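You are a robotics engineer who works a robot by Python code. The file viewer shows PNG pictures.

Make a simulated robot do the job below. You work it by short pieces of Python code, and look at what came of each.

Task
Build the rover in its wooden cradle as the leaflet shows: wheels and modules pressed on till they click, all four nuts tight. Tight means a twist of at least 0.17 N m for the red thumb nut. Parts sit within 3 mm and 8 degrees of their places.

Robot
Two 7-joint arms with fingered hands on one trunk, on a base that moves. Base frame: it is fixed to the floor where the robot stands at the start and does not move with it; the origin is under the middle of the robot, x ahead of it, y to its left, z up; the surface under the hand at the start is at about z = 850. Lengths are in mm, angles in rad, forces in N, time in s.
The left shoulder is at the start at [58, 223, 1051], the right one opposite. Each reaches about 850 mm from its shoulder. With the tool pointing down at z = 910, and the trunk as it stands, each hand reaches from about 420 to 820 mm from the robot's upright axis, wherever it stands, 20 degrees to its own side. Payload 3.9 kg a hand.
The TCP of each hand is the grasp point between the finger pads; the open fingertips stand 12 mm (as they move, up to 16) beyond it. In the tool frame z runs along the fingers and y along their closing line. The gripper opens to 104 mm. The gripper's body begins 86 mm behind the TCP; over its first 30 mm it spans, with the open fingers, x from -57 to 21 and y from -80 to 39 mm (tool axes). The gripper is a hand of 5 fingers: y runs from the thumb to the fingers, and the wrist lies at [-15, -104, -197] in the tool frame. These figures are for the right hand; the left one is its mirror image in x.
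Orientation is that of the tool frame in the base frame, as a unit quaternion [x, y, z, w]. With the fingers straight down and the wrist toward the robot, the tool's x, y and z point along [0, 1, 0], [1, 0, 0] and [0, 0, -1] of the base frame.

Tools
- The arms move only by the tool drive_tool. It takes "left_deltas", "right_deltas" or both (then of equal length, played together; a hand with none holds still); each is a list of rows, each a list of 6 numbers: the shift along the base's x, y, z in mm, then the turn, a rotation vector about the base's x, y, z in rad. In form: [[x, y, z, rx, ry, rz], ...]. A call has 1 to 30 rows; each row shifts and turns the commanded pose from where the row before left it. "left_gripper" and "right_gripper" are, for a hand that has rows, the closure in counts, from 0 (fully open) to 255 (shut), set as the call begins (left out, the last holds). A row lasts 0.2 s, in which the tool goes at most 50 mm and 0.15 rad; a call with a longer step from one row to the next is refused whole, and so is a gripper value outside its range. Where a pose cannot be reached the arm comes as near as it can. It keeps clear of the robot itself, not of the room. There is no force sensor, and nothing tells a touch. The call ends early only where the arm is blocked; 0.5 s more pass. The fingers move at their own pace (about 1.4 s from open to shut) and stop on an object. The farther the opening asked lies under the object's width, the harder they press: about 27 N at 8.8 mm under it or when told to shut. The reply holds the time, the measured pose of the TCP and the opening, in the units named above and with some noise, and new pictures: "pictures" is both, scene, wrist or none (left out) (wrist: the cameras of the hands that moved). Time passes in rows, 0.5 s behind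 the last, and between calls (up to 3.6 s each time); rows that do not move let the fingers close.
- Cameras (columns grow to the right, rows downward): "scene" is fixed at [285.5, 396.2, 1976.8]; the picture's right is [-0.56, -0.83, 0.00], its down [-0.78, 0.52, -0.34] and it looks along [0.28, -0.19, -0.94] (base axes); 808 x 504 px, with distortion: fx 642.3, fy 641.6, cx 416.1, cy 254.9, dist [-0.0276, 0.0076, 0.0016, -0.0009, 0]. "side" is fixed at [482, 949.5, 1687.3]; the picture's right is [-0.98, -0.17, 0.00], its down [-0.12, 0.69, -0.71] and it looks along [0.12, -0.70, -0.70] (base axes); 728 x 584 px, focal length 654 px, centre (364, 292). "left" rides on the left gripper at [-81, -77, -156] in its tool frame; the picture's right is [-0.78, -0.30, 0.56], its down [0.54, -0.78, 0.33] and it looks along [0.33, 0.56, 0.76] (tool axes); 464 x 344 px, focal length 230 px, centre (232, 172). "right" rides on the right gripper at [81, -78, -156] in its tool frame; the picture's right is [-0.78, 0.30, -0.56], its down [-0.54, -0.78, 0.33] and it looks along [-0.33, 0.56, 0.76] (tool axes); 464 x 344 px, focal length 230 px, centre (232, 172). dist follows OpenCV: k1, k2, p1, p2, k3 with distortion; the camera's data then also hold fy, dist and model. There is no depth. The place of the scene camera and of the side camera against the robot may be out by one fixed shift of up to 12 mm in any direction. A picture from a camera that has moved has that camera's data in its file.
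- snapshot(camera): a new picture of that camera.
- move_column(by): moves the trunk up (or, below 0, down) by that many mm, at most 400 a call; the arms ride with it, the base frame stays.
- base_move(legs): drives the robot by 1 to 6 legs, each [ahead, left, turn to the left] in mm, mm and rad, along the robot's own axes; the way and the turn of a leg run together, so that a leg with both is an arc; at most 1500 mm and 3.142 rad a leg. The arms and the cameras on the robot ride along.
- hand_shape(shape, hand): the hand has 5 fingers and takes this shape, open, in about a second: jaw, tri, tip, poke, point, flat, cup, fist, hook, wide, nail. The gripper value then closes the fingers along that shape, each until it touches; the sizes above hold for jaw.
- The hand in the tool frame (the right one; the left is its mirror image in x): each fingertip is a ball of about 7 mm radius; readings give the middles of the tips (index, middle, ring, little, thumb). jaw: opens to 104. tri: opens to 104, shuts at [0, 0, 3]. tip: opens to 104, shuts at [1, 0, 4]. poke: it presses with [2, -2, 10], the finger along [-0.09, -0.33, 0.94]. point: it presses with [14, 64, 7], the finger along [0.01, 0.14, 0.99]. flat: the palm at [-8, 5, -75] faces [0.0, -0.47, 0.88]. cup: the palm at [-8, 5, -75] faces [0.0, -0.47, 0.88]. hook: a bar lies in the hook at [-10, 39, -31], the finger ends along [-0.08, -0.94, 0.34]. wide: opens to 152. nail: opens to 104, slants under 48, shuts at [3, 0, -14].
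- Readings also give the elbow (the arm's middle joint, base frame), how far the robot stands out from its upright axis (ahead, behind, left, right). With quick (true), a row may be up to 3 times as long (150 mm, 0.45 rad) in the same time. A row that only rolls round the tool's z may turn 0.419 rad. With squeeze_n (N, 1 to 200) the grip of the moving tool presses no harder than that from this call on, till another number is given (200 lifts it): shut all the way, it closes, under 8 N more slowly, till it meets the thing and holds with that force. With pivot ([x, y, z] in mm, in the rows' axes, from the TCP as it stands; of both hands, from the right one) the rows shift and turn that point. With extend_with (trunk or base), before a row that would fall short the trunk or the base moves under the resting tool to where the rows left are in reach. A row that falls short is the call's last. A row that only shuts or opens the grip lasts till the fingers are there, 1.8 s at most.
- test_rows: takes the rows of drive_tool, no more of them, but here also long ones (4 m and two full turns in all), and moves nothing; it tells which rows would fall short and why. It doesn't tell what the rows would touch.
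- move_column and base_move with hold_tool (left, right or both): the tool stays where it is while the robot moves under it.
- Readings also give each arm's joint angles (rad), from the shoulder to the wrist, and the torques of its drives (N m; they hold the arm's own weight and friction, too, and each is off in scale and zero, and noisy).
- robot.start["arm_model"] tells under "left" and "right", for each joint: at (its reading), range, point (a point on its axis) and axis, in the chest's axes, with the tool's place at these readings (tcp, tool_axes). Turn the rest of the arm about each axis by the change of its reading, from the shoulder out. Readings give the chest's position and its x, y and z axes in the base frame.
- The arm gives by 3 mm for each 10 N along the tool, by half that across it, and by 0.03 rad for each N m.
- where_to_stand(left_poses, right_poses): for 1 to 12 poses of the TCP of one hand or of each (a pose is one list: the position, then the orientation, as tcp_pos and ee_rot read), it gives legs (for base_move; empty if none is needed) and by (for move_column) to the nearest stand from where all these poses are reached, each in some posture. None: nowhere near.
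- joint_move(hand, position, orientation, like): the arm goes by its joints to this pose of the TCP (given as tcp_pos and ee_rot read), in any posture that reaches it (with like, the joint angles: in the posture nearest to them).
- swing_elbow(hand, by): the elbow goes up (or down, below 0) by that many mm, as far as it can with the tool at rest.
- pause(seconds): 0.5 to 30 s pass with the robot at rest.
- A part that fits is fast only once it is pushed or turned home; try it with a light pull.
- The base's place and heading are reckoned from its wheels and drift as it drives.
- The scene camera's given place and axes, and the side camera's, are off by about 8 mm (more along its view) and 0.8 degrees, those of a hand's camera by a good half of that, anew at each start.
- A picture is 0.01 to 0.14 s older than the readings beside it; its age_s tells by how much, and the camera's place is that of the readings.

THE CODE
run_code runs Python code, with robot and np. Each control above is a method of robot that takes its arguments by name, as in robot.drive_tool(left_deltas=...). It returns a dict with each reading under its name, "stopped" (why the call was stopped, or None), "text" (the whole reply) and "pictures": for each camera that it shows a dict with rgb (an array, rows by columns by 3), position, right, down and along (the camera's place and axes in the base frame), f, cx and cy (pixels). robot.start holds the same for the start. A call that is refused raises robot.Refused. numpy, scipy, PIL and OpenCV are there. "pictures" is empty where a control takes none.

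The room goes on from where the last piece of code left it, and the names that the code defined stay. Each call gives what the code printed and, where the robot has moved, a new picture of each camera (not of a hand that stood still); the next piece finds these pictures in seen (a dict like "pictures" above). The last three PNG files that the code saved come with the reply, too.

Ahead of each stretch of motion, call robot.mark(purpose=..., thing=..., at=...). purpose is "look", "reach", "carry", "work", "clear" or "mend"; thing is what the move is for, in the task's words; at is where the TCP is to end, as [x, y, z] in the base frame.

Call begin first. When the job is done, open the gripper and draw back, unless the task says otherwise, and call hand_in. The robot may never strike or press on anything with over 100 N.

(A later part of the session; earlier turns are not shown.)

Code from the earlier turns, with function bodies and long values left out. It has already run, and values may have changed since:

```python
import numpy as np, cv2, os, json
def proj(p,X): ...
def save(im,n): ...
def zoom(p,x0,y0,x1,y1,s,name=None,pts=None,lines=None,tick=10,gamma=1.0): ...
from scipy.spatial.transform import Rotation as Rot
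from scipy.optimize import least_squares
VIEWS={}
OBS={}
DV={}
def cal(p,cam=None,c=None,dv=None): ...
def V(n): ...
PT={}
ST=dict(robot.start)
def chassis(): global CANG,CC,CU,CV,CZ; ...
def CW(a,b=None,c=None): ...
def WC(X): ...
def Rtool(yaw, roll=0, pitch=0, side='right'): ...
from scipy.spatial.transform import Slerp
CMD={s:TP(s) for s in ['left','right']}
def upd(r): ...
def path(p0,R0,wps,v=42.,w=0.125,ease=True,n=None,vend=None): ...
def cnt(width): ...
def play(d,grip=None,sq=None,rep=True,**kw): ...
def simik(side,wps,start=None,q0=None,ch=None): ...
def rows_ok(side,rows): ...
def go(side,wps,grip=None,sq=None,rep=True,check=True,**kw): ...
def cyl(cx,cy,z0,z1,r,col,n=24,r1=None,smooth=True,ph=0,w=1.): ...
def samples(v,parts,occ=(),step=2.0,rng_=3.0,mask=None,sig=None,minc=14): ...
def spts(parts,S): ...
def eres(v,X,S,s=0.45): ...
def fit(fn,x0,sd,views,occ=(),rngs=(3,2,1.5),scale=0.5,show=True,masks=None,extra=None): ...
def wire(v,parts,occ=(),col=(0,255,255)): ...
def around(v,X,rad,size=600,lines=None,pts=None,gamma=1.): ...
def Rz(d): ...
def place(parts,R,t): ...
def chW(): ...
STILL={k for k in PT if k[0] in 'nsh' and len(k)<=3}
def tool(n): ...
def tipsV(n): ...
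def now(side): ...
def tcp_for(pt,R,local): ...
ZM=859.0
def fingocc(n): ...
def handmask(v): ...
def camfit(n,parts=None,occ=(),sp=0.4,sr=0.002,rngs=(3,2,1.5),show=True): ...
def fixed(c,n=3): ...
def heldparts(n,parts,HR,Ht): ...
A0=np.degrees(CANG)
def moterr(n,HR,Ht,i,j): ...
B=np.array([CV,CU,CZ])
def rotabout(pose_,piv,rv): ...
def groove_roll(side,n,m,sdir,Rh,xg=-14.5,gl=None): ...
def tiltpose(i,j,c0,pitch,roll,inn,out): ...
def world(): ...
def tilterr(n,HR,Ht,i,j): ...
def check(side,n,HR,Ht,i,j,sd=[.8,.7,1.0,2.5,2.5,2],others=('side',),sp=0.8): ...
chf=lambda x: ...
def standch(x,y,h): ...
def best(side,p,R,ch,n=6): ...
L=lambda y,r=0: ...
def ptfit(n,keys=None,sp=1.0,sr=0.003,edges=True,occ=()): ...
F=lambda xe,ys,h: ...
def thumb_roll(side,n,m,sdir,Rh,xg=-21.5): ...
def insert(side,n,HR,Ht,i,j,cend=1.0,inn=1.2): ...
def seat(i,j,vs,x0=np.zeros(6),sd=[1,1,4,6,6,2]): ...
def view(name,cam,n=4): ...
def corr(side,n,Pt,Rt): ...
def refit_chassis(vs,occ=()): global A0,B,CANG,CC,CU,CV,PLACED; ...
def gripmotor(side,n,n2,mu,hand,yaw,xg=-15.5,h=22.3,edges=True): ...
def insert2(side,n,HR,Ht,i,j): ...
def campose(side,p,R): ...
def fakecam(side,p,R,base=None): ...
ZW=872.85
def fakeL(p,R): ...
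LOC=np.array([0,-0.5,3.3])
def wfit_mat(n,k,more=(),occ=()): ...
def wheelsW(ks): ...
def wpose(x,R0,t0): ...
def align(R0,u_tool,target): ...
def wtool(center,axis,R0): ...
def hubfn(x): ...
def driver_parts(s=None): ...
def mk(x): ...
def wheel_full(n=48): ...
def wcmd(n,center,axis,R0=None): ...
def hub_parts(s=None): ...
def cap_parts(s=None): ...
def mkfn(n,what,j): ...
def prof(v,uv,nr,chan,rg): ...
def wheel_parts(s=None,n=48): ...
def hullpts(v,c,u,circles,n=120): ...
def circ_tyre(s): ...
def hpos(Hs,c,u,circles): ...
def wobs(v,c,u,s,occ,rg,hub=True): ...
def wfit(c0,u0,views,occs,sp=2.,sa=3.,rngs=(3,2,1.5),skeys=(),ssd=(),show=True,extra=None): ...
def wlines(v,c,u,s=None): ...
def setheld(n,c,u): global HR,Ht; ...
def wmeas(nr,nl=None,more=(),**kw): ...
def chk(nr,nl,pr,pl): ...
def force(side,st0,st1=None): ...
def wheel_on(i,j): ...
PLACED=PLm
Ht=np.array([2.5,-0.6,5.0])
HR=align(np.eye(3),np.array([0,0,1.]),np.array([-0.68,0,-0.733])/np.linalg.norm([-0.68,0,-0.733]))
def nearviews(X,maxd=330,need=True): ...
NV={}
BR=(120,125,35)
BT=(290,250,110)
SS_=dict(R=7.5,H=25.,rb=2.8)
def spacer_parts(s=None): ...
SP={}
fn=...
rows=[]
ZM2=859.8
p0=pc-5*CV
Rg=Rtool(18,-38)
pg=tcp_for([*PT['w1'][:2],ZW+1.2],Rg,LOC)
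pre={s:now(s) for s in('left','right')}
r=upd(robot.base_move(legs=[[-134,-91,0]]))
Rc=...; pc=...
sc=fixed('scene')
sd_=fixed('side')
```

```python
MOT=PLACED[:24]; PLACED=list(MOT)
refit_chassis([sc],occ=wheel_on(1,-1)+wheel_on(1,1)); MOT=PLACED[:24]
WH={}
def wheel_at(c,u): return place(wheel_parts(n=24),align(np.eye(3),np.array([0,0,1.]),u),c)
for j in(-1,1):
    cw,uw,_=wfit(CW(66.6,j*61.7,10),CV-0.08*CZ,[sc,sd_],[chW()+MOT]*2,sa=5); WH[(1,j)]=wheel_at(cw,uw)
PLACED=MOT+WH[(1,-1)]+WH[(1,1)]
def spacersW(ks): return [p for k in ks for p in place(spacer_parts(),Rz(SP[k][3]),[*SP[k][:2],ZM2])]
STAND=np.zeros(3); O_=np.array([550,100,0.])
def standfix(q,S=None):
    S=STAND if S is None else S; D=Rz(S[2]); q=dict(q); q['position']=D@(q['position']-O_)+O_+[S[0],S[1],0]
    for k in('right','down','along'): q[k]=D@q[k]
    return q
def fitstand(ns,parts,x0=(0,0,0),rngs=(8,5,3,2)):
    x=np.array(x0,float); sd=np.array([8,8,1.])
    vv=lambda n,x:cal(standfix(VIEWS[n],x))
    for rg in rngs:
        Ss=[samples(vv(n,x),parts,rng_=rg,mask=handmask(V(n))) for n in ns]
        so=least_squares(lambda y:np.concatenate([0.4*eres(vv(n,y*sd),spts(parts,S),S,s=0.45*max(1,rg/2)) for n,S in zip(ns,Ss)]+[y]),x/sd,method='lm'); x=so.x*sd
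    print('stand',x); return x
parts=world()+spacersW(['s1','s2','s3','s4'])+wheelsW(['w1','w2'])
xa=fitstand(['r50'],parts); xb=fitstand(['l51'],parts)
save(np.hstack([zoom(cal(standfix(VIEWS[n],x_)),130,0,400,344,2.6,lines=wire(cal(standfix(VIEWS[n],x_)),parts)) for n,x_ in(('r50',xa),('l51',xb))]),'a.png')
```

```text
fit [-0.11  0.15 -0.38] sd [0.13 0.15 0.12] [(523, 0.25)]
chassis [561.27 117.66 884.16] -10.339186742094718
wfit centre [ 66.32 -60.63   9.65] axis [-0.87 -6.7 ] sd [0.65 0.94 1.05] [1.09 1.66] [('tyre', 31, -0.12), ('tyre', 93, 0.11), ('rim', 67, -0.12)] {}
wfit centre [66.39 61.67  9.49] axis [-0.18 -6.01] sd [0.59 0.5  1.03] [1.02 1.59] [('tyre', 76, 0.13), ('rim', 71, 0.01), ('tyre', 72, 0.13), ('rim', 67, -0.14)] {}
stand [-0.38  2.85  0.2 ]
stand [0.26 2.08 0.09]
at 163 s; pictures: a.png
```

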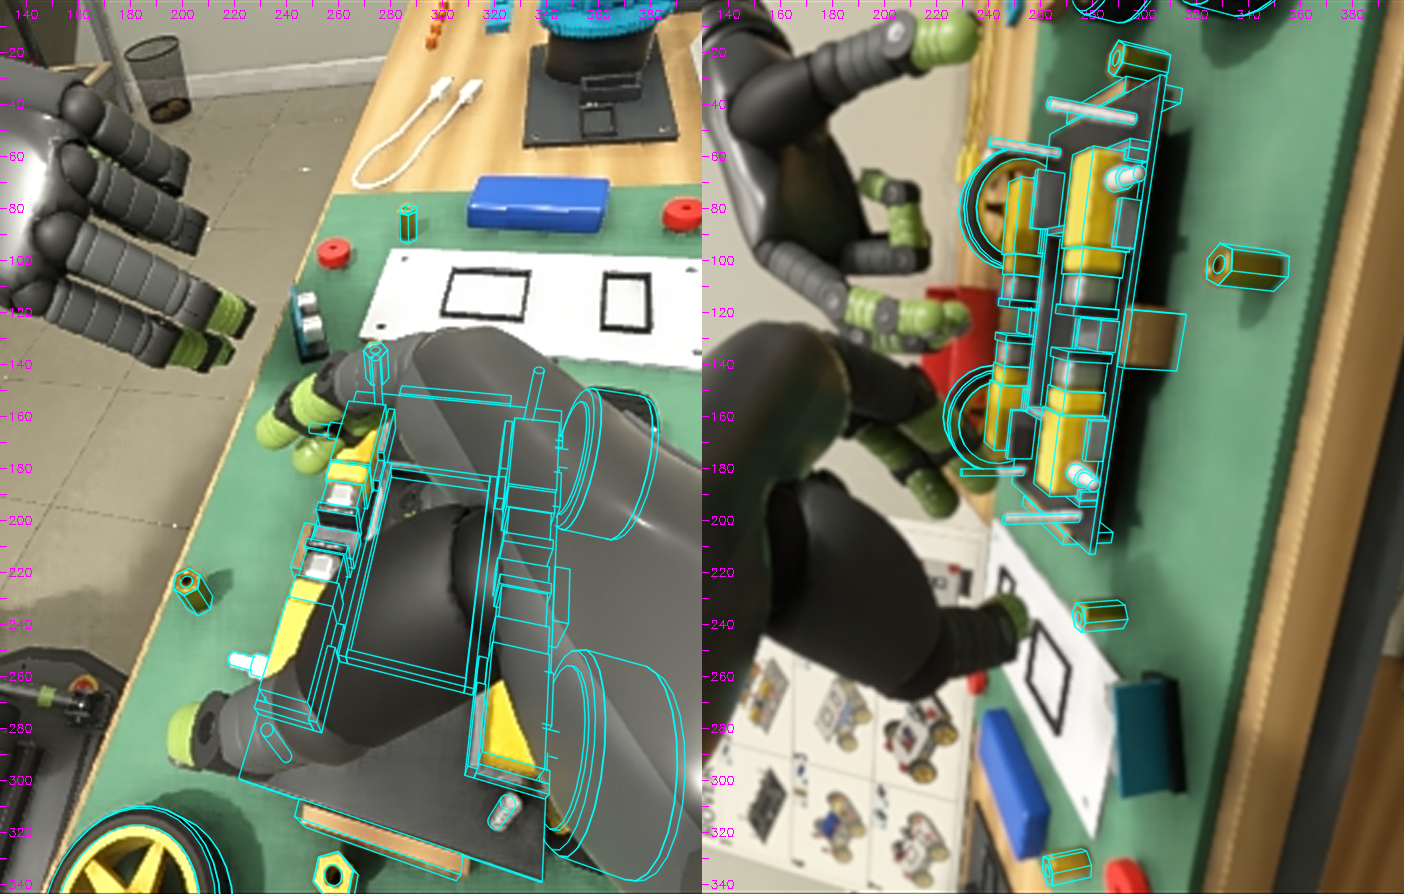

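```python
STAND=np.array([0,2.4,0.15])
def addview(name,cam,p):
    q=standfix(p) if cam in('left','right') else dict(p); q['cam']=cam; q['name']=name; VIEWS[name]=q; OBS.setdefault(name,{})
for n in('r50','l51'): VIEWS[n]=standfix(VIEWS[n])
def world2(): return world()+spacersW([k for k in SP if k in STILL])+wheelsW(LOOSEW)
LOOSEW=['w1','w2']
camfit('r50',parts=world2(),sp=1,sr=0.003); vl=camfit('l51',parts=world2(),sp=1.5,sr=0.004)
TIP={}
for j in(-1,1):
    m=seat(-1,j,[V('l51'),V('r49') if j>0 else V('r50'),sc]); TIP[j]=WC(m[-1].v[12:].mean(0)); print(j,TIP[j])
Rg=Rtool(16,-38); pg=tcp_for([*PT['w1'][:2],ZW+1.2],Rg,LOC)
p1,R1=corr('right','r50',pg+[0,0,32],Rg)
wr=[(p1+[0,4,28],R1),(p1,R1,1.5)]
pl,Rl=corr('left','l51',np.r_[SP['s1'][:2],945],L(-1))
wl=[(pl,Rl)]
rr=path(*CMD['right'],wr)[0]; rl=path(*CMD['left'],[(np.r_[0.5*(pl[:2]+CMD['left'][0][:2]),975],Slerp([0,1],Rot.from_matrix([CMD['left'][1],Rl]))(0.5).as_matrix()),(pl,Rl)],n=len(rr))[0]
print(len(rr),len(rl),rows_ok('right',rr),rows_ok('left',rl)); simik('right',wr); simik('left',wl)
robot.mark(purpose='reach',thing='wheel',at=pg.round().tolist())
play({'right':rr,'left':rl})
v=view('r51','right'); v=camfit('r51',parts=world2(),occ=fingocc('r51'),sp=1.2,sr=0.003)
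print(tool('r51')[0]-pg,tipsV('r51'))
save(zoom(v,0,0,464,344,2.5,lines=wire(v,world2())),'a.png')
```

```text
camfit r50 393 med 0.26 tool shift [-0.61  0.59 -1.14]
camfit l51 1257 med 0.38 tool shift [-2.52  0.27  2.13]
fit [ 0.38 -0.4  -0.36 -1.22 -1.06  0.77] sd [0.23 0.23 0.25 1.04 0.98 0.68] [(114, 0.54), (44, 0.24), (74, 0.27)]
-1 [-66.04 -61.83  10.24]
fit [ 0.1   0.03 -0.47  0.87 -1.04  0.04] sd [0.26 0.19 0.22 0.75 0.9  0.58] [(103, 0.47), (98, 0.26), (77, 0.25)]
1 [-66.32  61.06  10.13]
12 12 every row is in reach every row is in reach
[462. -16. 937.] q [ 2.03  0.9  -1.82  2.07  1.48 -0.61  1.22] err 0.0 0.000 elbow [ 256. -439. 1110.] wrist [ 399. -173. 1083.]
[462. -20. 909.] q [ 1.98  0.91 -1.85  2.08  1.4  -0.56  1.24] err 0.0 0.000 elbow [ 256. -441. 1098.] wrist [ 399. -177. 1055.]
[562. 403. 942.] q [ 2.41  1.11 -2.2   1.67  1.53 -0.96  0.55] err 0.0 0.000 elbow [ 179.  538. 1144.] wrist [ 458.  420. 1139.]
right t=166.7 at [463.32 -17.79 910.15] err [1.01 2.61 1.3 ] rot err [ 0.16 -0.32 -0.19] read-cam [-2.42 -2.41  1.15] w 85.2 stop None
left t=166.7 at [560.72 402.83 943.25] err [-1.24  0.31  1.16] rot err [ 0.07  0.1  -0.25] read-cam [-0.42  0.77  0.75] w 35.1 stop None
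camfit r51 1519 med 0.36 tool shift [-1.35 -1.15 -1.66]
[ 0.82  0.47 31.84] [[506.93   5.21 909.87]
 [510.12  -7.16 900.38]
 [470.08 -69.64 936.21]
 [472.5  -83.46 935.06]
 [413.06 -29.06 906.11]]
at 167 s; pictures: scene, right, left, side, a.png
```

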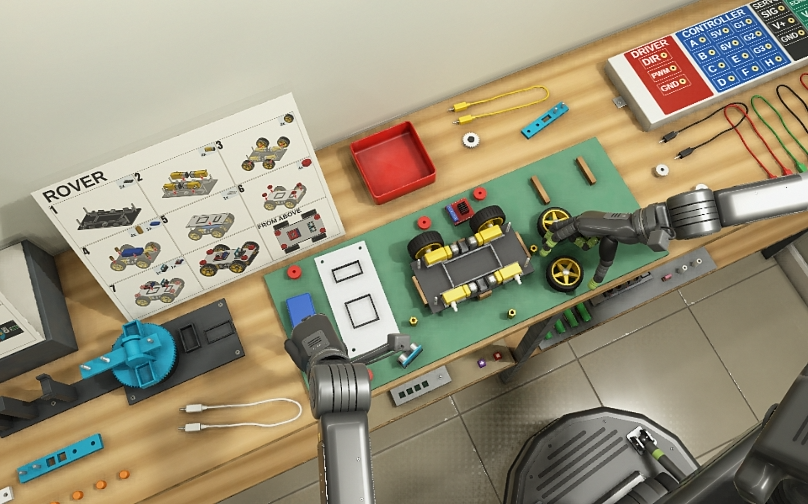

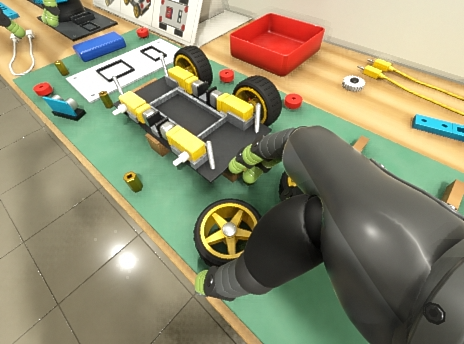

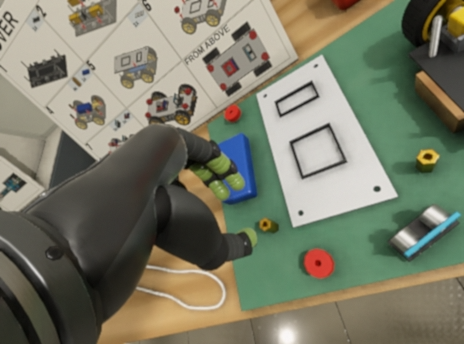

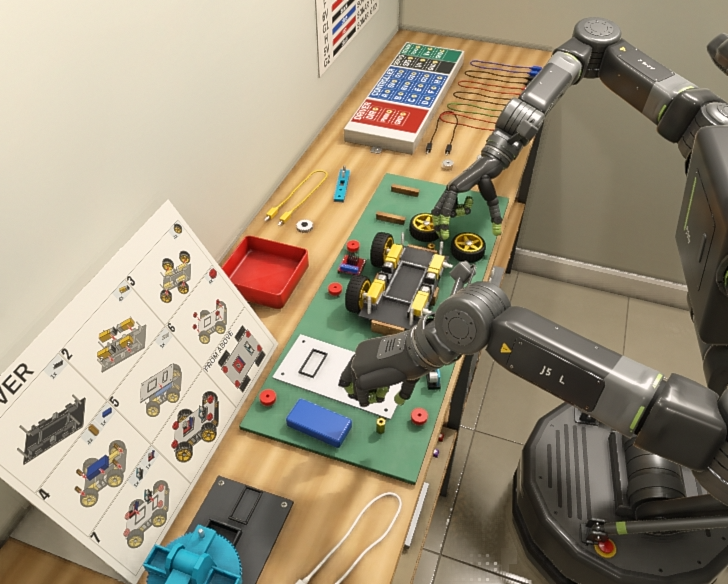

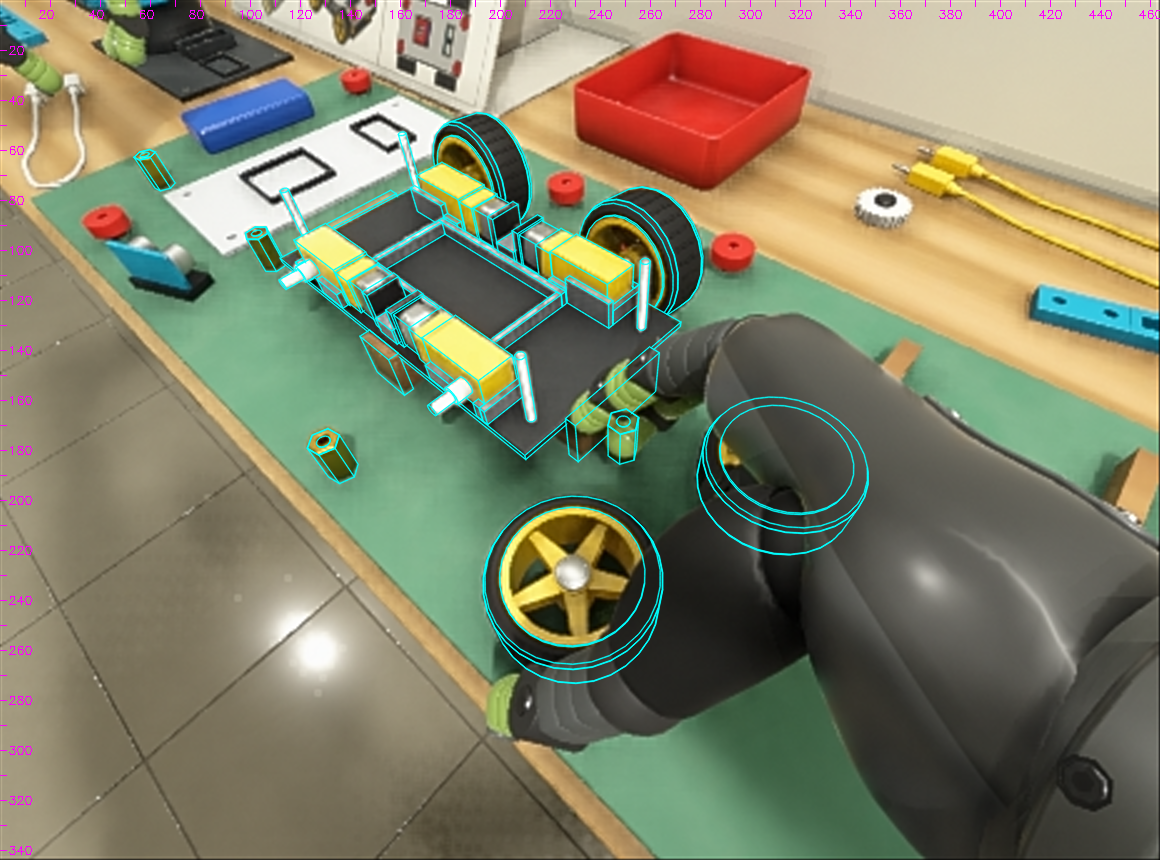

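```python
p1,R1=corr('right','r51',pg,Rg)
go('right',[(p1,R1,3)])
go('right',[(p1,R1,1)],grip=255,sq=25)
v=view('r52','right'); DV['r52']=DV['r51'].copy(); LOOSEW=['w2']
v=camfit('r52',parts=world2(),occ=fingocc('r52')+wheelsW(['w1']),sp=1.2,sr=0.003)
sc=fixed('scene')
c,u,_=wfit(np.r_[PT['w1'][:2],ZW],CZ,[v,sc],[fingocc('r52')]*2); print(c,u); setheld('r52',c,u); print(Ht,HR[:,2],ST['right_fingertips'])
save(np.hstack([around(v_,c,55,600,lines=wlines(v_,c,u),gamma=.6) for v_ in(v,sc)]),'a.png')
```

```text
right t=168.0 at [463.44 -19.53 877.27] err [1.96 1.35 0.25] rot err [ 0.35 -0.7  -0.17] read-cam [-2.64 -1.17 -0.47] w 85.2 stop None
right t=170.0 at [463.27 -19.48 877.04] err [1.79 1.4  0.03] rot err [ 0.33 -0.62 -0.15] read-cam [-2.67 -1.22 -0.44] w 54.1 stop None
camfit r52 1451 med 0.38 tool shift [-2.16 -0.74 -1.27]
wfit centre [ -75.3  -148.98  -10.8 ] axis [ 0.53 57.29] sd [0.16 0.19 0.34] [0.66 0.74] [('tyre', 53, -0.1), ('rim', 74, 0.01), ('tyre', 70, 0.01), ('rim', 120, -0.11)] {}
[460.45 -15.39 873.36] [-0.02  0.01  1.  ]
[ 0.72 -0.2   3.64] [ 0.63 -0.01 -0.78] [[9.1, 36.2, 3.7], [-8.9, 36.2, 3.7], [-24.6, -6.5, -60.7], [-36.4, -7.8, -66.4], [-0.6, -35.3, 2.6]]
at 170 s; pictures: scene, right, side, a.png
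```

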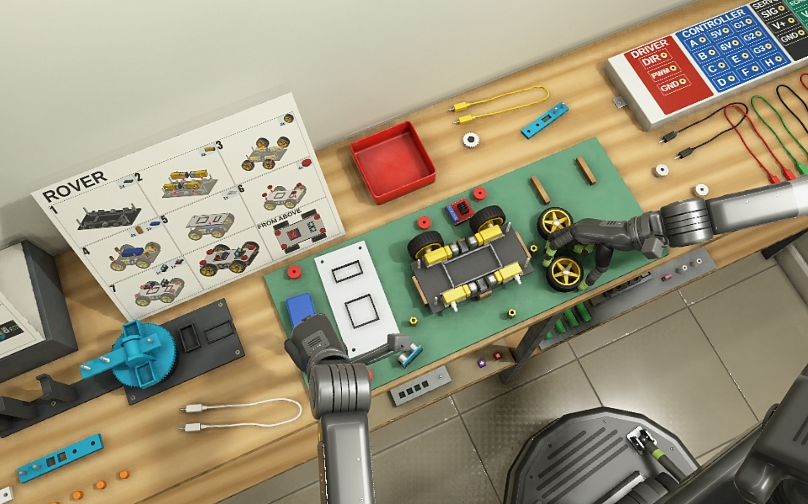

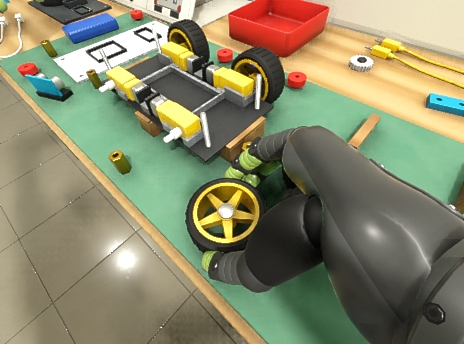

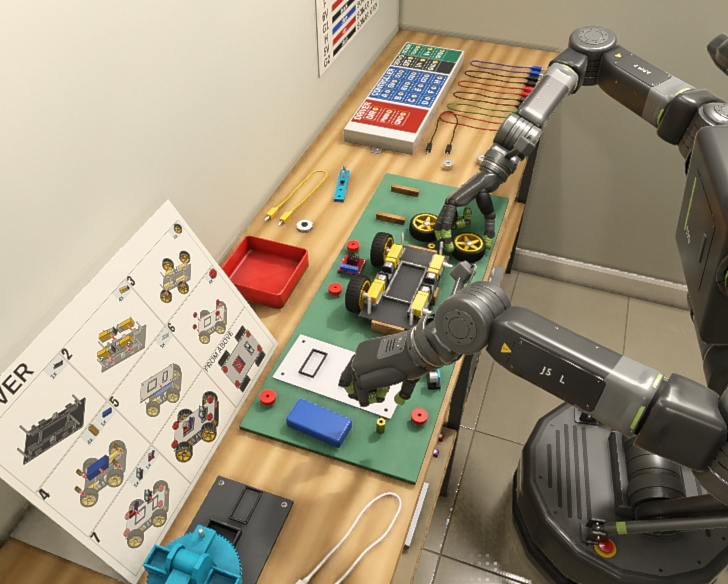

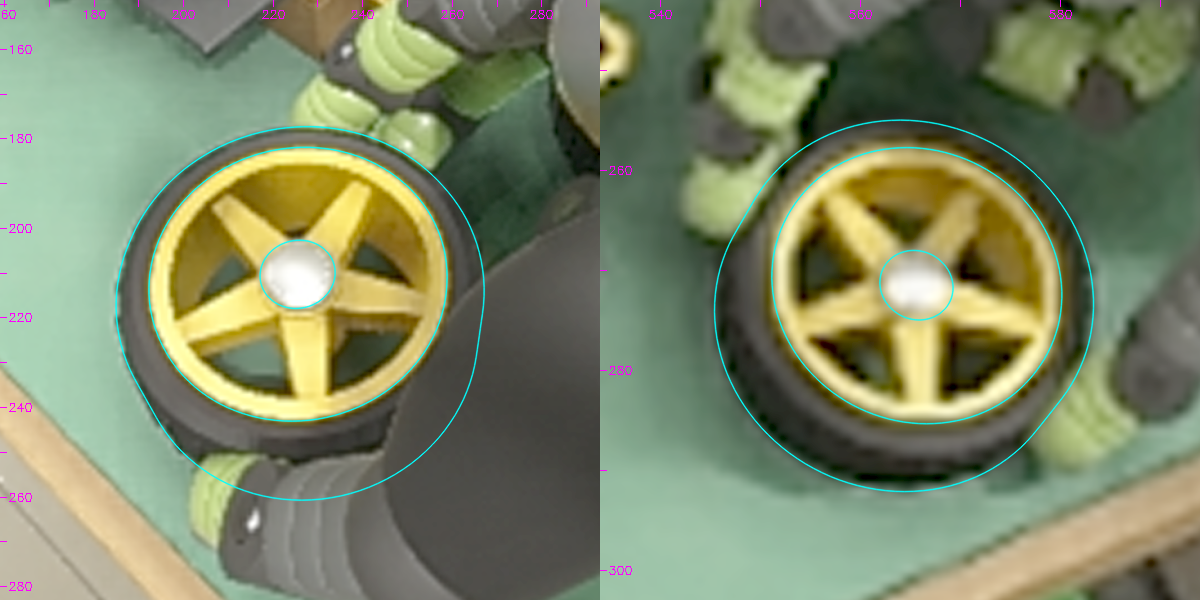

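```python
Rq=Rtool(A0+90,52); ph,Rh=wcmd('r52',CW(-82,-61.8,26),-CV,Rq)
pc,Rc=CMD['right']
robot.mark(purpose='carry',thing='wheel',at=wtool(CW(-68,-61.7,11),-CV,Rq)[0].round().tolist())
sl=Slerp([0,1],Rot.from_matrix([Rc,Rh]))
wps=[(pc+[0,0,12],Rc,1.5),(pc+[-2,2,48],Rc,1.2),(np.array([455,25,950.]),sl(0.5).as_matrix()),(ph+[0,0,22]-2*CV,Rh),(ph,Rh,2)]
simik('right',wps)
go('right',wps)
def wmeas(nr,nl=None,more=(),**kw):
    wh=heldparts(nr,wheel_parts(n=24),HR,Ht); fo=fingocc(nr)
    vs=[camfit(nr,parts=world(),occ=wh+fo,sp=1.2,sr=0.003)]
    if nl: vs.append(camfit(nl,parts=world(),occ=wh,sp=1.5,sr=0.004))
    vs+=list(more); p,R=tool(nr); fo=fingocc(nr)
    c,u,s=wfit(p+R@Ht,R@HR[:,2],vs,[fo+world()]*len(vs),**kw); print('in hand',R.T@(c-p),R.T@u,'was',Ht,HR[:,2]); setheld(nr,c,u)
    return c,u,vs
view('r53','right'); DV['r53']=DV['r52'].copy(); sc=fixed('scene'); sd_=fixed('side')
c,u,vs=wmeas('r53',more=[sc,sd_],rngs=(4,3,2,1.5))
wh=heldparts('r53',wheel_parts(n=24),HR,Ht)
save(zoom(vs[0],100,40,380,320,4,lines=wlines(vs[0],c,u)+wire(vs[0],world2(),wh),gamma=.7),'a.png')
save(np.hstack([around(v_,c,55,600,lines=wlines(v_,c,u),gamma=.6) for v_ in vs[1:]]),'b.png')
```

```text
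[461. -21. 889.] q [ 1.89  0.91 -1.82  2.08  1.32 -0.56  1.26] err 0.1 0.000 elbow [ 259. -442. 1082.] wrist [ 399. -177. 1036.]
[459. -19. 925.] q [ 1.96  0.91 -1.78  2.08  1.43 -0.62  1.23] err 0.0 0.000 elbow [ 256. -442. 1099.] wrist [ 397. -175. 1072.]
[455.  25. 950.] q [ 2.17  0.63 -1.82  2.16  1.1  -0.84  0.97] err 0.1 0.000 elbow [ 297. -371. 1167.] wrist [ 350.  -77. 1120.]
[465.  70. 936.] q [ 2.24  0.31 -1.98  2.2   0.63 -1.01  0.7 ] err 0.1 0.000 elbow [ 326. -277. 1202.] wrist [ 303.   -4. 1072.]
[467.  69. 914.] q [ 2.19  0.3  -2.01  2.2   0.56 -1.02  0.72] err 0.1 0.000 elbow [ 335. -274. 1185.] wrist [ 305.   -4. 1050.]
right t=174.7 at [466.91  71.31 914.55] err [-0.36  1.93  0.3 ] rot err [ 0.25 -0.05  0.39] read-cam [-0.01 -1.61  0.45] w 52.0 stop None
camfit r53 208 med 0.38 tool shift [ 1.07 -0.39  1.04]
wfit centre [-81.08 -61.17  28.5 ] axis [1.13 1.96] sd [0.33 0.23 0.17] [0.59 0.73] [('tyre', 42, -0.12), ('rim', 65, 0.02), ('tyre', 71, -0.13), ('rim', 46, 0.44), ('tyre', 64, -0.12), ('rim', 16, 0.25)] {}
in hand [ 0.64 -0.6   3.87] [ 0.6   0.01 -0.8 ] was [ 0.72 -0.2   3.64] [ 0.63 -0.01 -0.78]
at 175 s; pictures: scene, right, side, a.png, b.png
```

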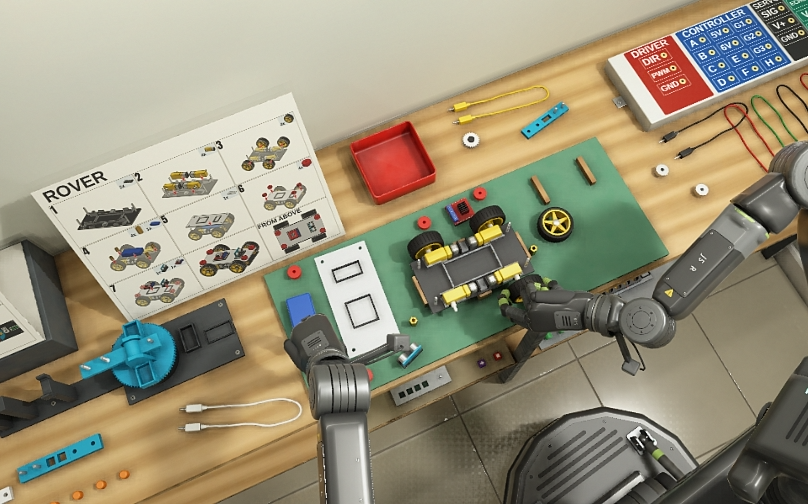

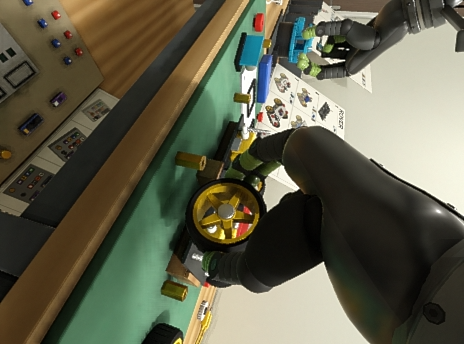

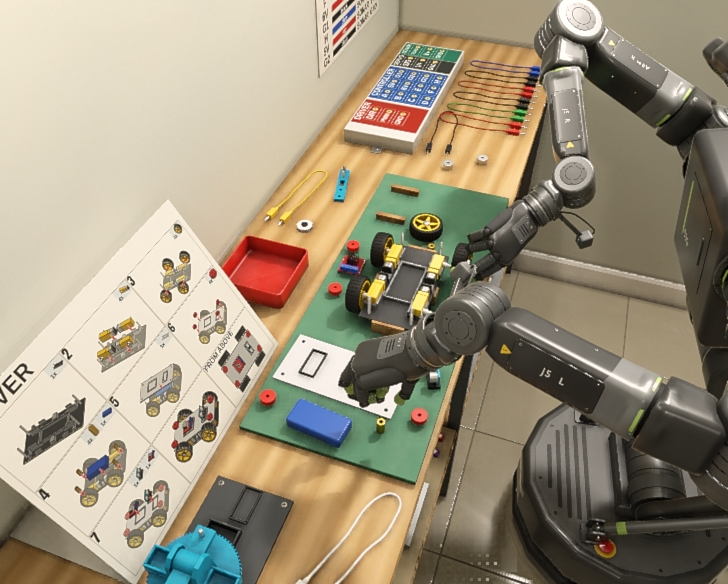

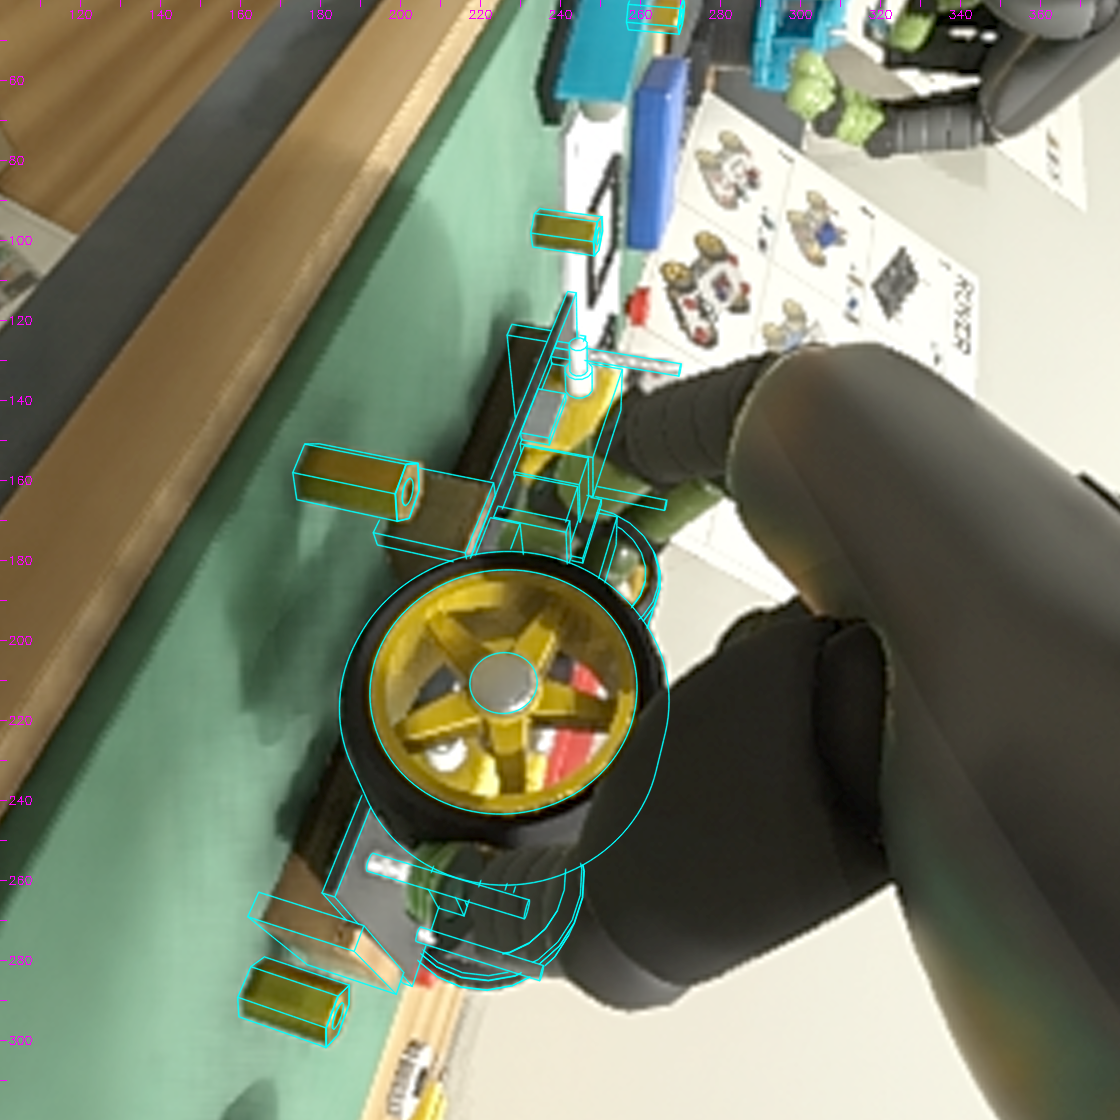

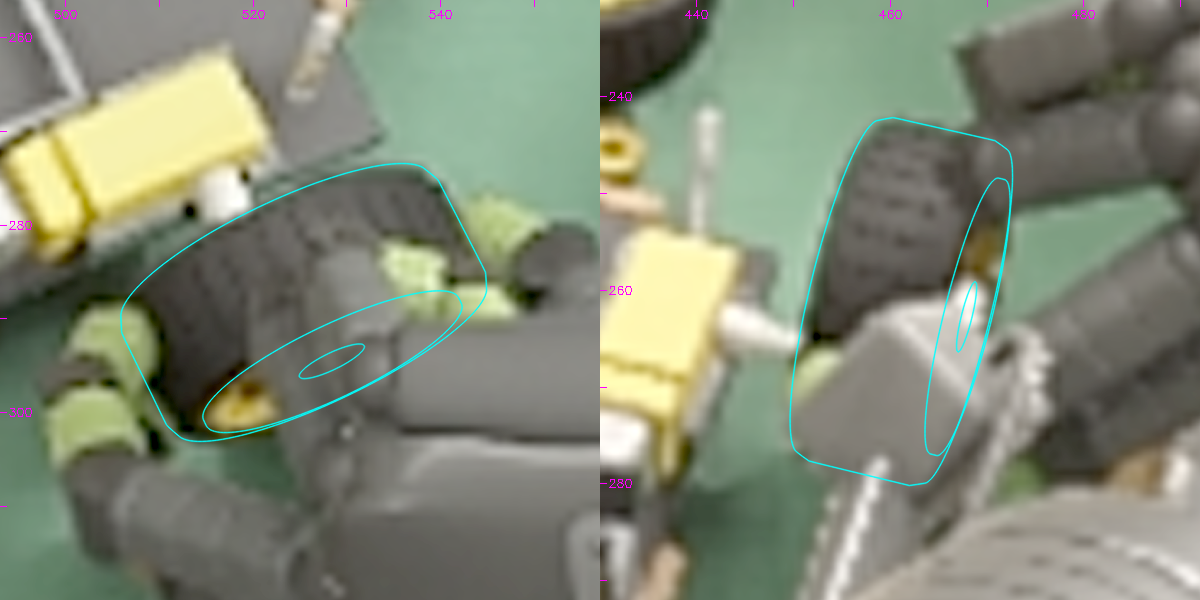

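```python
def wmeas(nr,nl=None,more=(),parts=None,**kw):
    wh=heldparts(nr,wheel_parts(n=24),HR,Ht); fo=fingocc(nr)
    vs=[camfit(nr,parts=parts or world(),occ=wh+fo,sp=1.2,sr=0.003)]
    if nl: vs.append(camfit(nl,parts=parts or world(),occ=wh,sp=1.5,sr=0.004))
    vs+=list(more); p,R=tool(nr); fo=fingocc(nr)
    c,u,s=wfit(p+R@Ht,R@HR[:,2],vs,[fo+world()]*len(vs),**kw); print('in hand',R.T@(c-p),R.T@u,'was',Ht,HR[:,2]); setheld(nr,c,u)
    return c,u,vs
c,u,vs=wmeas('r53',more=[sc],parts=world2())
v=vs[0]; tipc=lambda q,r=2.7:proj(v,CW(q)+r*(np.outer(np.cos(np.linspace(0,6.3,20)),CU)+np.outer(np.sin(np.linspace(0,6.3,20)),CZ)))
save(np.hstack([around(v,CW(TIP[-1]),14,600,lines=[tipc(TIP[-1]),tipc(TIP[-1]+[10,0,0],4.2)]),around(v,CW(TIP[1]),14,600,lines=[tipc(TIP[1]),tipc(TIP[1]+[10,0,0],4.2)])]),'a.png')
```

```text
camfit r53 489 med 0.37 tool shift [ 0.66 -0.73  0.83]
wfit centre [-80.96 -61.36  28.13] axis [0.85 1.95] sd [0.44 0.28 0.21] [0.7  0.84] [('tyre', 42, -0.15), ('rim', 65, 0.0), ('tyre', 72, -0.13), ('rim', 46, 0.39)] {}
in hand [ 0.49 -0.39  4.35] [ 0.6   0.01 -0.8 ] was [ 0.64 -0.6   3.87] [ 0.6   0.01 -0.8 ]
at 175 s; pictures: a.png
```

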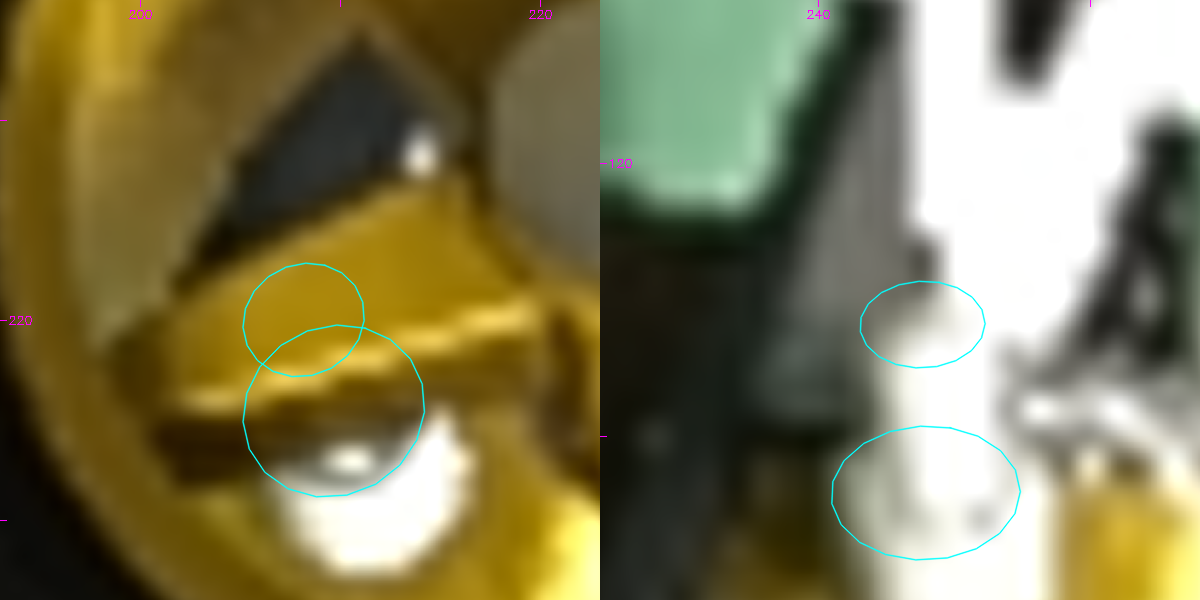

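```python
wps=[(*wcmd('r53',CW(-80.5,-61.7,15),-CV),2),(*wcmd('r53',CW(-78.8,-61.7,10.6),-CV),1.5)]
go('right',wps,ease=False)
def chk2(nr,pr,scene=True,**kw):
    view(nr,'right'); DV[nr]=DV[pr].copy()
    c,u,vs=wmeas(nr,more=[fixed('scene')] if scene else [],parts=world2(),**kw); print('tool-cmd',B@(tool(nr)[0]-CMD['right'][0]),'tips',np.array(ST['right_fingertips'])[[0,1,4]].ravel())
    wh=heldparts(nr,wheel_parts(n=24),HR,Ht)
    save(zoom(vs[0],110,70,330,320,4,lines=wlines(vs[0],c,u)+wire(vs[0],world2(),wh+fingocc(nr)),gamma=.7),'a.png'); return c,u,vs
c,u,vs=chk2('r54','r53')
```

```text
right t=175.9 at [469.64  69.88 897.09] err [0.42 1.24 0.48] rot err [0.13 0.16 0.2 ] read-cam [-1.24 -0.38 -0.19] w 52.0 stop None
camfit r54 341 med 0.38 tool shift [-0.18 -1.13  0.48]
wfit centre [-78.83 -62.94  10.45] axis [0.27 0.73] sd [0.45 0.34 0.2 ] [0.86 0.9 ] [('tyre', 40, -0.12), ('rim', 65, 0.02), ('tyre', 74, -0.13), ('rim', 41, 0.38)] {}
in hand [ 0.55 -0.54  4.19] [ 0.59  0.01 -0.81] was [ 0.49 -0.39  4.35] [ 0.6   0.01 -0.8 ]
tool-cmd [-0.1   2.32  0.96] tips [  9.1  36.2   3.7  -8.9  36.2   3.7   0.1 -35.2   3.4]
at 176 s; pictures: scene, right, side, a.png
```

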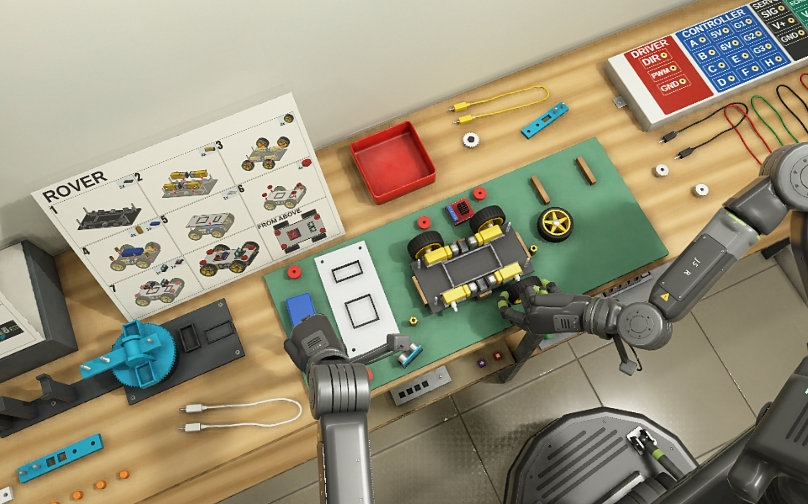

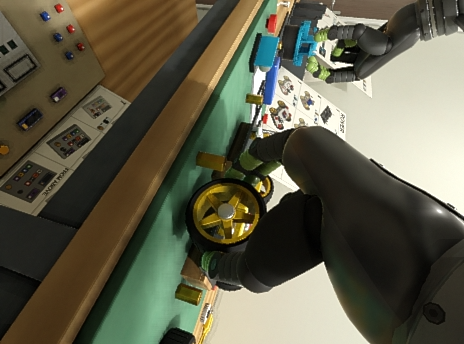

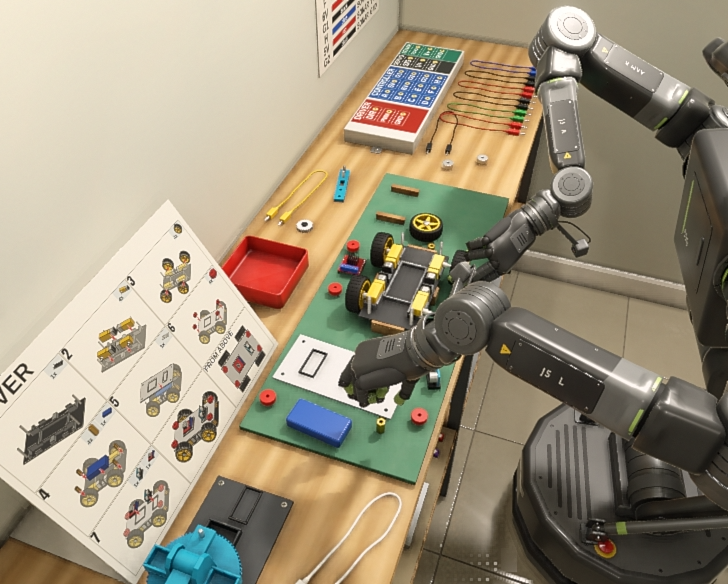

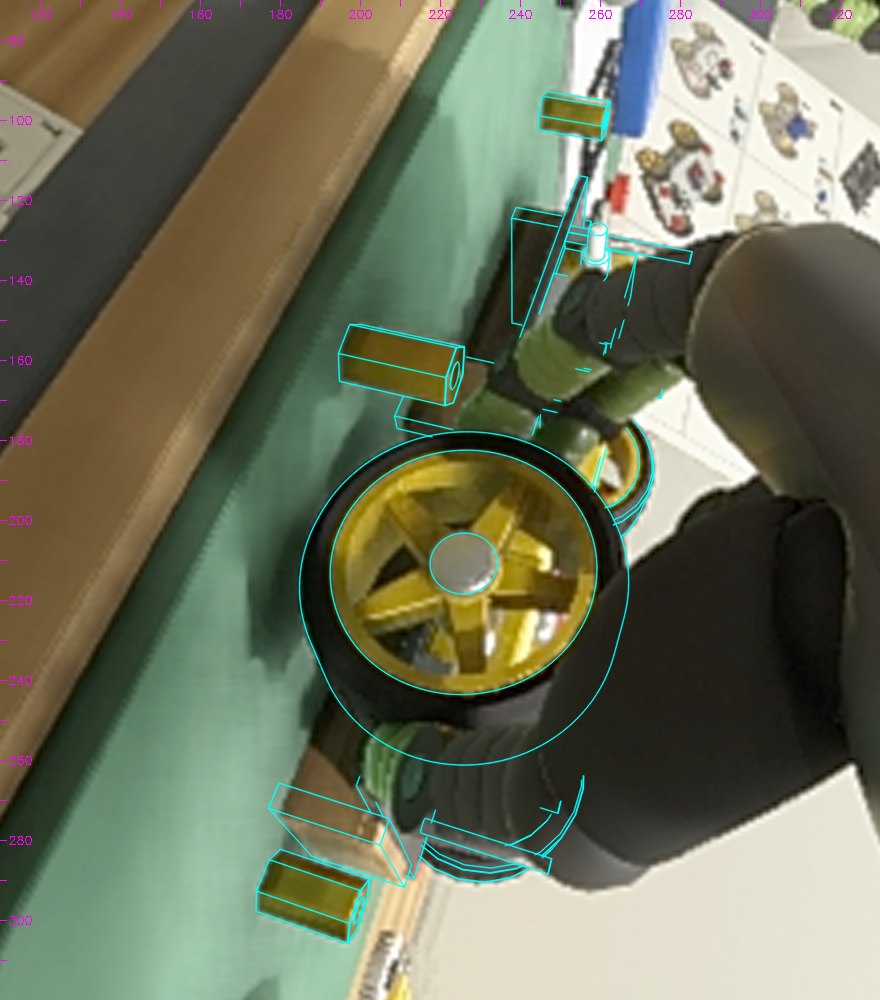

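```python
robot.mark(purpose='work',thing='wheel',at=wtool(CW(-66,-61.7,11),-CV,Rq)[0].round().tolist())
wps=[(*wcmd('r54',CW(-78,-61.7,10.7),-CV),1),(*wcmd('r54',CW(-75,-61.7,10.7),-CV),1.5),(*wcmd('r54',CW(-68.5,-61.7,10.7),-CV),3)]
go('right',wps,ease=False)
c,u,vs=chk2('r55','r54'); print(B@force('right',VIEWS['r54']['st']))
```

```text
right t=177.5 at [480.68  69.89 896.76] err [ 1.12  1.89 -0.06] rot err [ 0.09 -0.02  0.42] read-cam [-1.08 -2.69  1.94] w 51.9 stop None
camfit r55 397 med 0.37 tool shift [-0.61 -1.68  0.84]
wfit centre [-68.25 -61.62  10.46] axis [-0.03  0.07] sd [0.45 0.36 0.2 ] [0.87 0.88] [('tyre', 40, -0.14), ('rim', 64, 0.1), ('tyre', 89, -0.15), ('rim', 37, 0.53)] {}
in hand [ 0.62 -0.65  4.23] [ 0.59  0.01 -0.81] was [ 0.55 -0.54  4.19] [ 0.59  0.01 -0.81]
tool-cmd [0.15 2.49 0.78] tips [  9.1  36.2   3.7  -8.4  35.9   3.8   0.1 -35.2   3.4]
[-0.31  0.   -0.03]
at 178 s; pictures: scene, right, side, a.png
```

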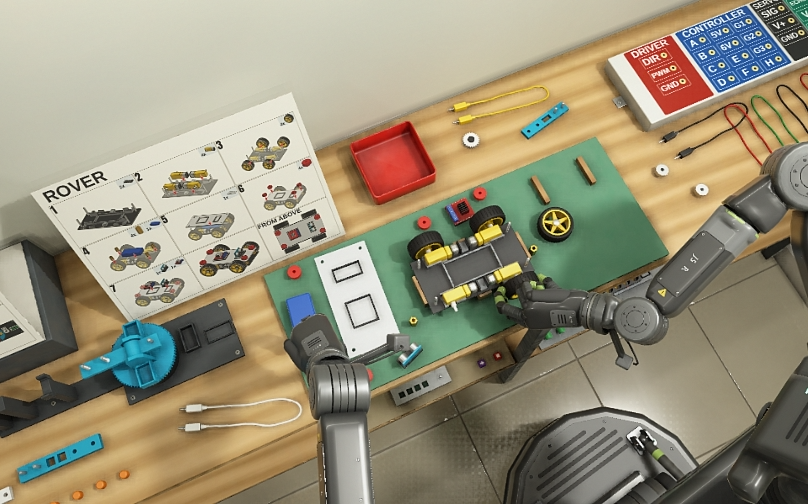

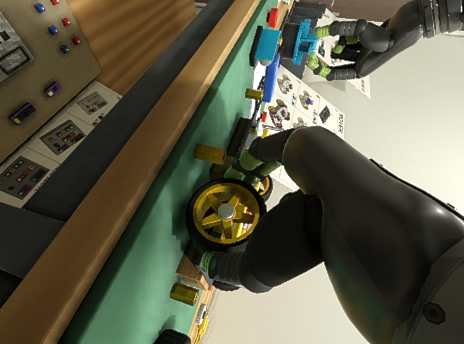

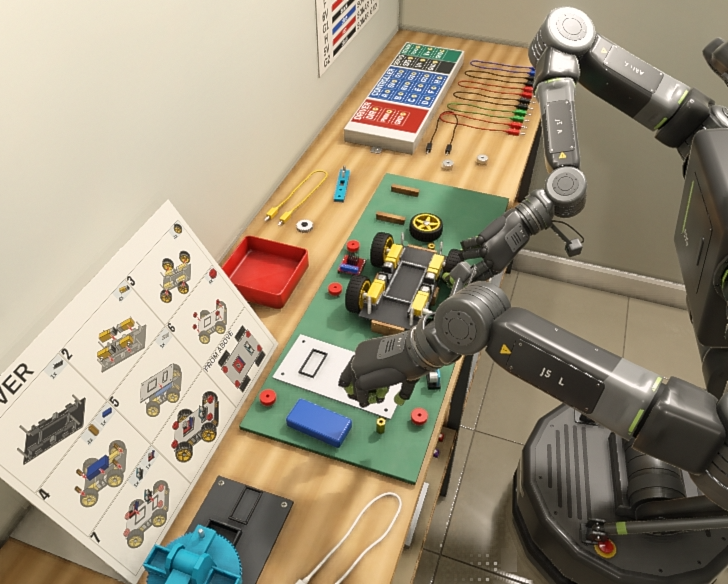

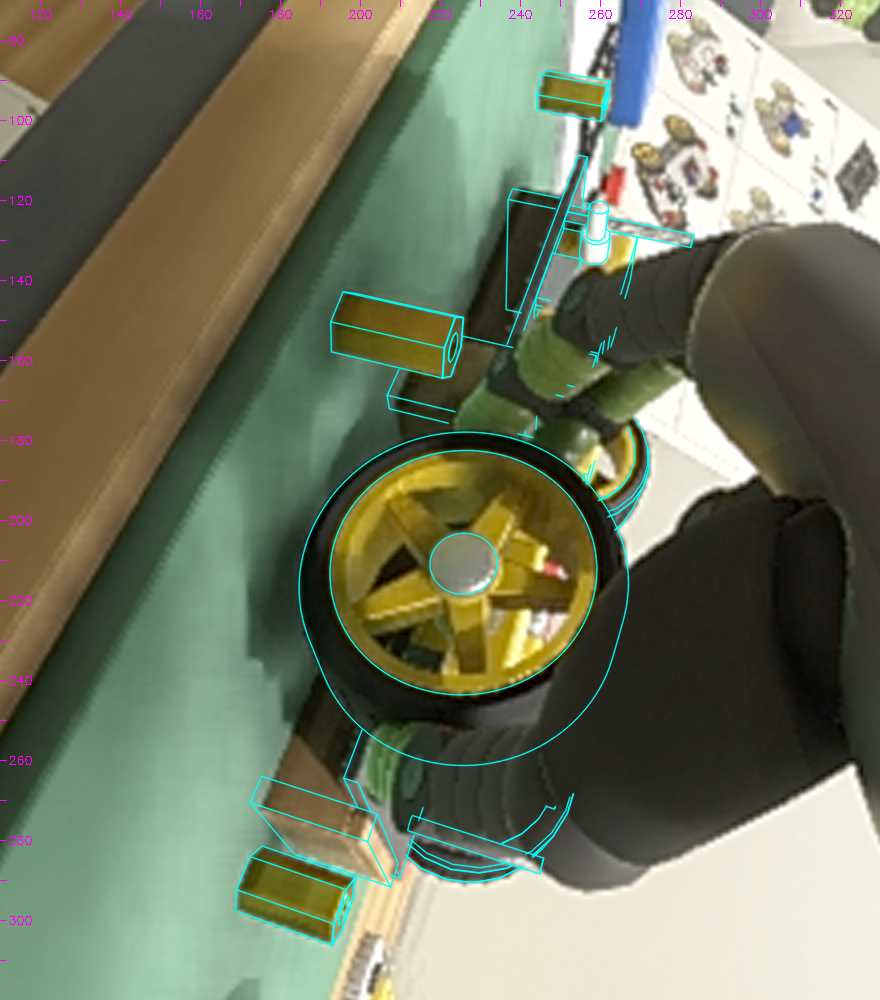

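```python
def press_pull(i,nfree,n1,n2,depth=11.5,pull=2.0):
    global HR,Ht
    pf,Rc=CMD['right']; H0=(HR.copy(),Ht.copy()); st0=VIEWS[nfree]['st']
    go('right',[(pf-4*i*CV-[0,0,.3],Rc,2),(pf-depth*i*CV-[0,0,1.],Rc,4)],ease=False)
    F=B@force('right',st0); print('press force',F)
    Ht=Ht+tool(nfree)[1].T@(1.2*i*CV)
    chk2(n1,nfree,rngs=(4,3,2,1.5))
    if abs(F[0])<10.5:
        print('pressing on'); pc,_=CMD['right']; go('right',[(pc-min(5,(13.5-abs(F[0]))/1.6)*i*CV,Rc,2)],ease=False); print('press force',B@force('right',st0))
    go('right',[(pf-3*i*CV-[0,0,.3],Rc,2),(pf+pull*i*CV,Rc,2)],ease=False)
    print('pull force',B@force('right',st0)); HR,Ht=H0; Ht=Ht-tool(nfree)[1].T@(0.8*i*CV)
    return chk2(n2,nfree,rngs=(4,3,2,1.5))
c,u,vs=press_pull(-1,'r55','r56','r57')
```

```text
right t=178.9 at [483.36  69.53 898.23] err [-7.51  3.59  2.4 ] rot err [-0.08  0.2   0.8 ] read-cam [ 0.04 -2.53  0.07] w 51.9 stop None
press force [11.94  3.37 -3.34]
camfit r56 400 med 0.43 tool shift [ 0.65 -1.57 -0.54]
wfit centre [-64.72 -61.95  10.31] axis [-0.34  0.76] sd [0.45 0.36 0.21] [0.9  0.83] [('tyre', 33, -0.14), ('rim', 74, -0.01), ('tyre', 80, -0.07), ('rim', 41, 0.46)] {}
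in hand [ 1.03 -1.45  4.04] [ 0.58  0.01 -0.82] was [ 1.32 -0.64  3.25] [ 0.59  0.01 -0.81]
tool-cmd [-7.43  2.96  1.87] tips [  8.6  34.9   3.8  -7.4  34.6   3.5   0.6 -37.1   1.8]
right t=180.0 at [480.78  69.61 896.48] err [ 3.19  1.25 -0.34] rot err [ 0.23 -0.05  0.07] read-cam [-0.68 -1.91  0.82] w 51.9 stop None
pull force [-5.61 -2.08  2.2 ]
camfit r57 381 med 0.37 tool shift [ 0.01 -1.32  0.84]
wfit centre [-66.56 -61.54  10.43] axis [0.22 0.87] sd [0.46 0.36 0.2 ] [0.89 0.87] [('tyre', 35, -0.15), ('rim', 69, -0.0), ('tyre', 86, -0.06), ('rim', 43, 0.56)] {}
in hand [-0.17 -0.77  4.88] [ 0.57  0.01 -0.82] was [ 0.15 -0.66  4.87] [ 0.59  0.01 -0.81]
tool-cmd [2.85 2.7  0.5 ] tips [  8.3  36.1   4.3  -8.7  36.2   5.1  -0.4 -36.2   3. ]
at 180 s; pictures: scene, side, a.png
```

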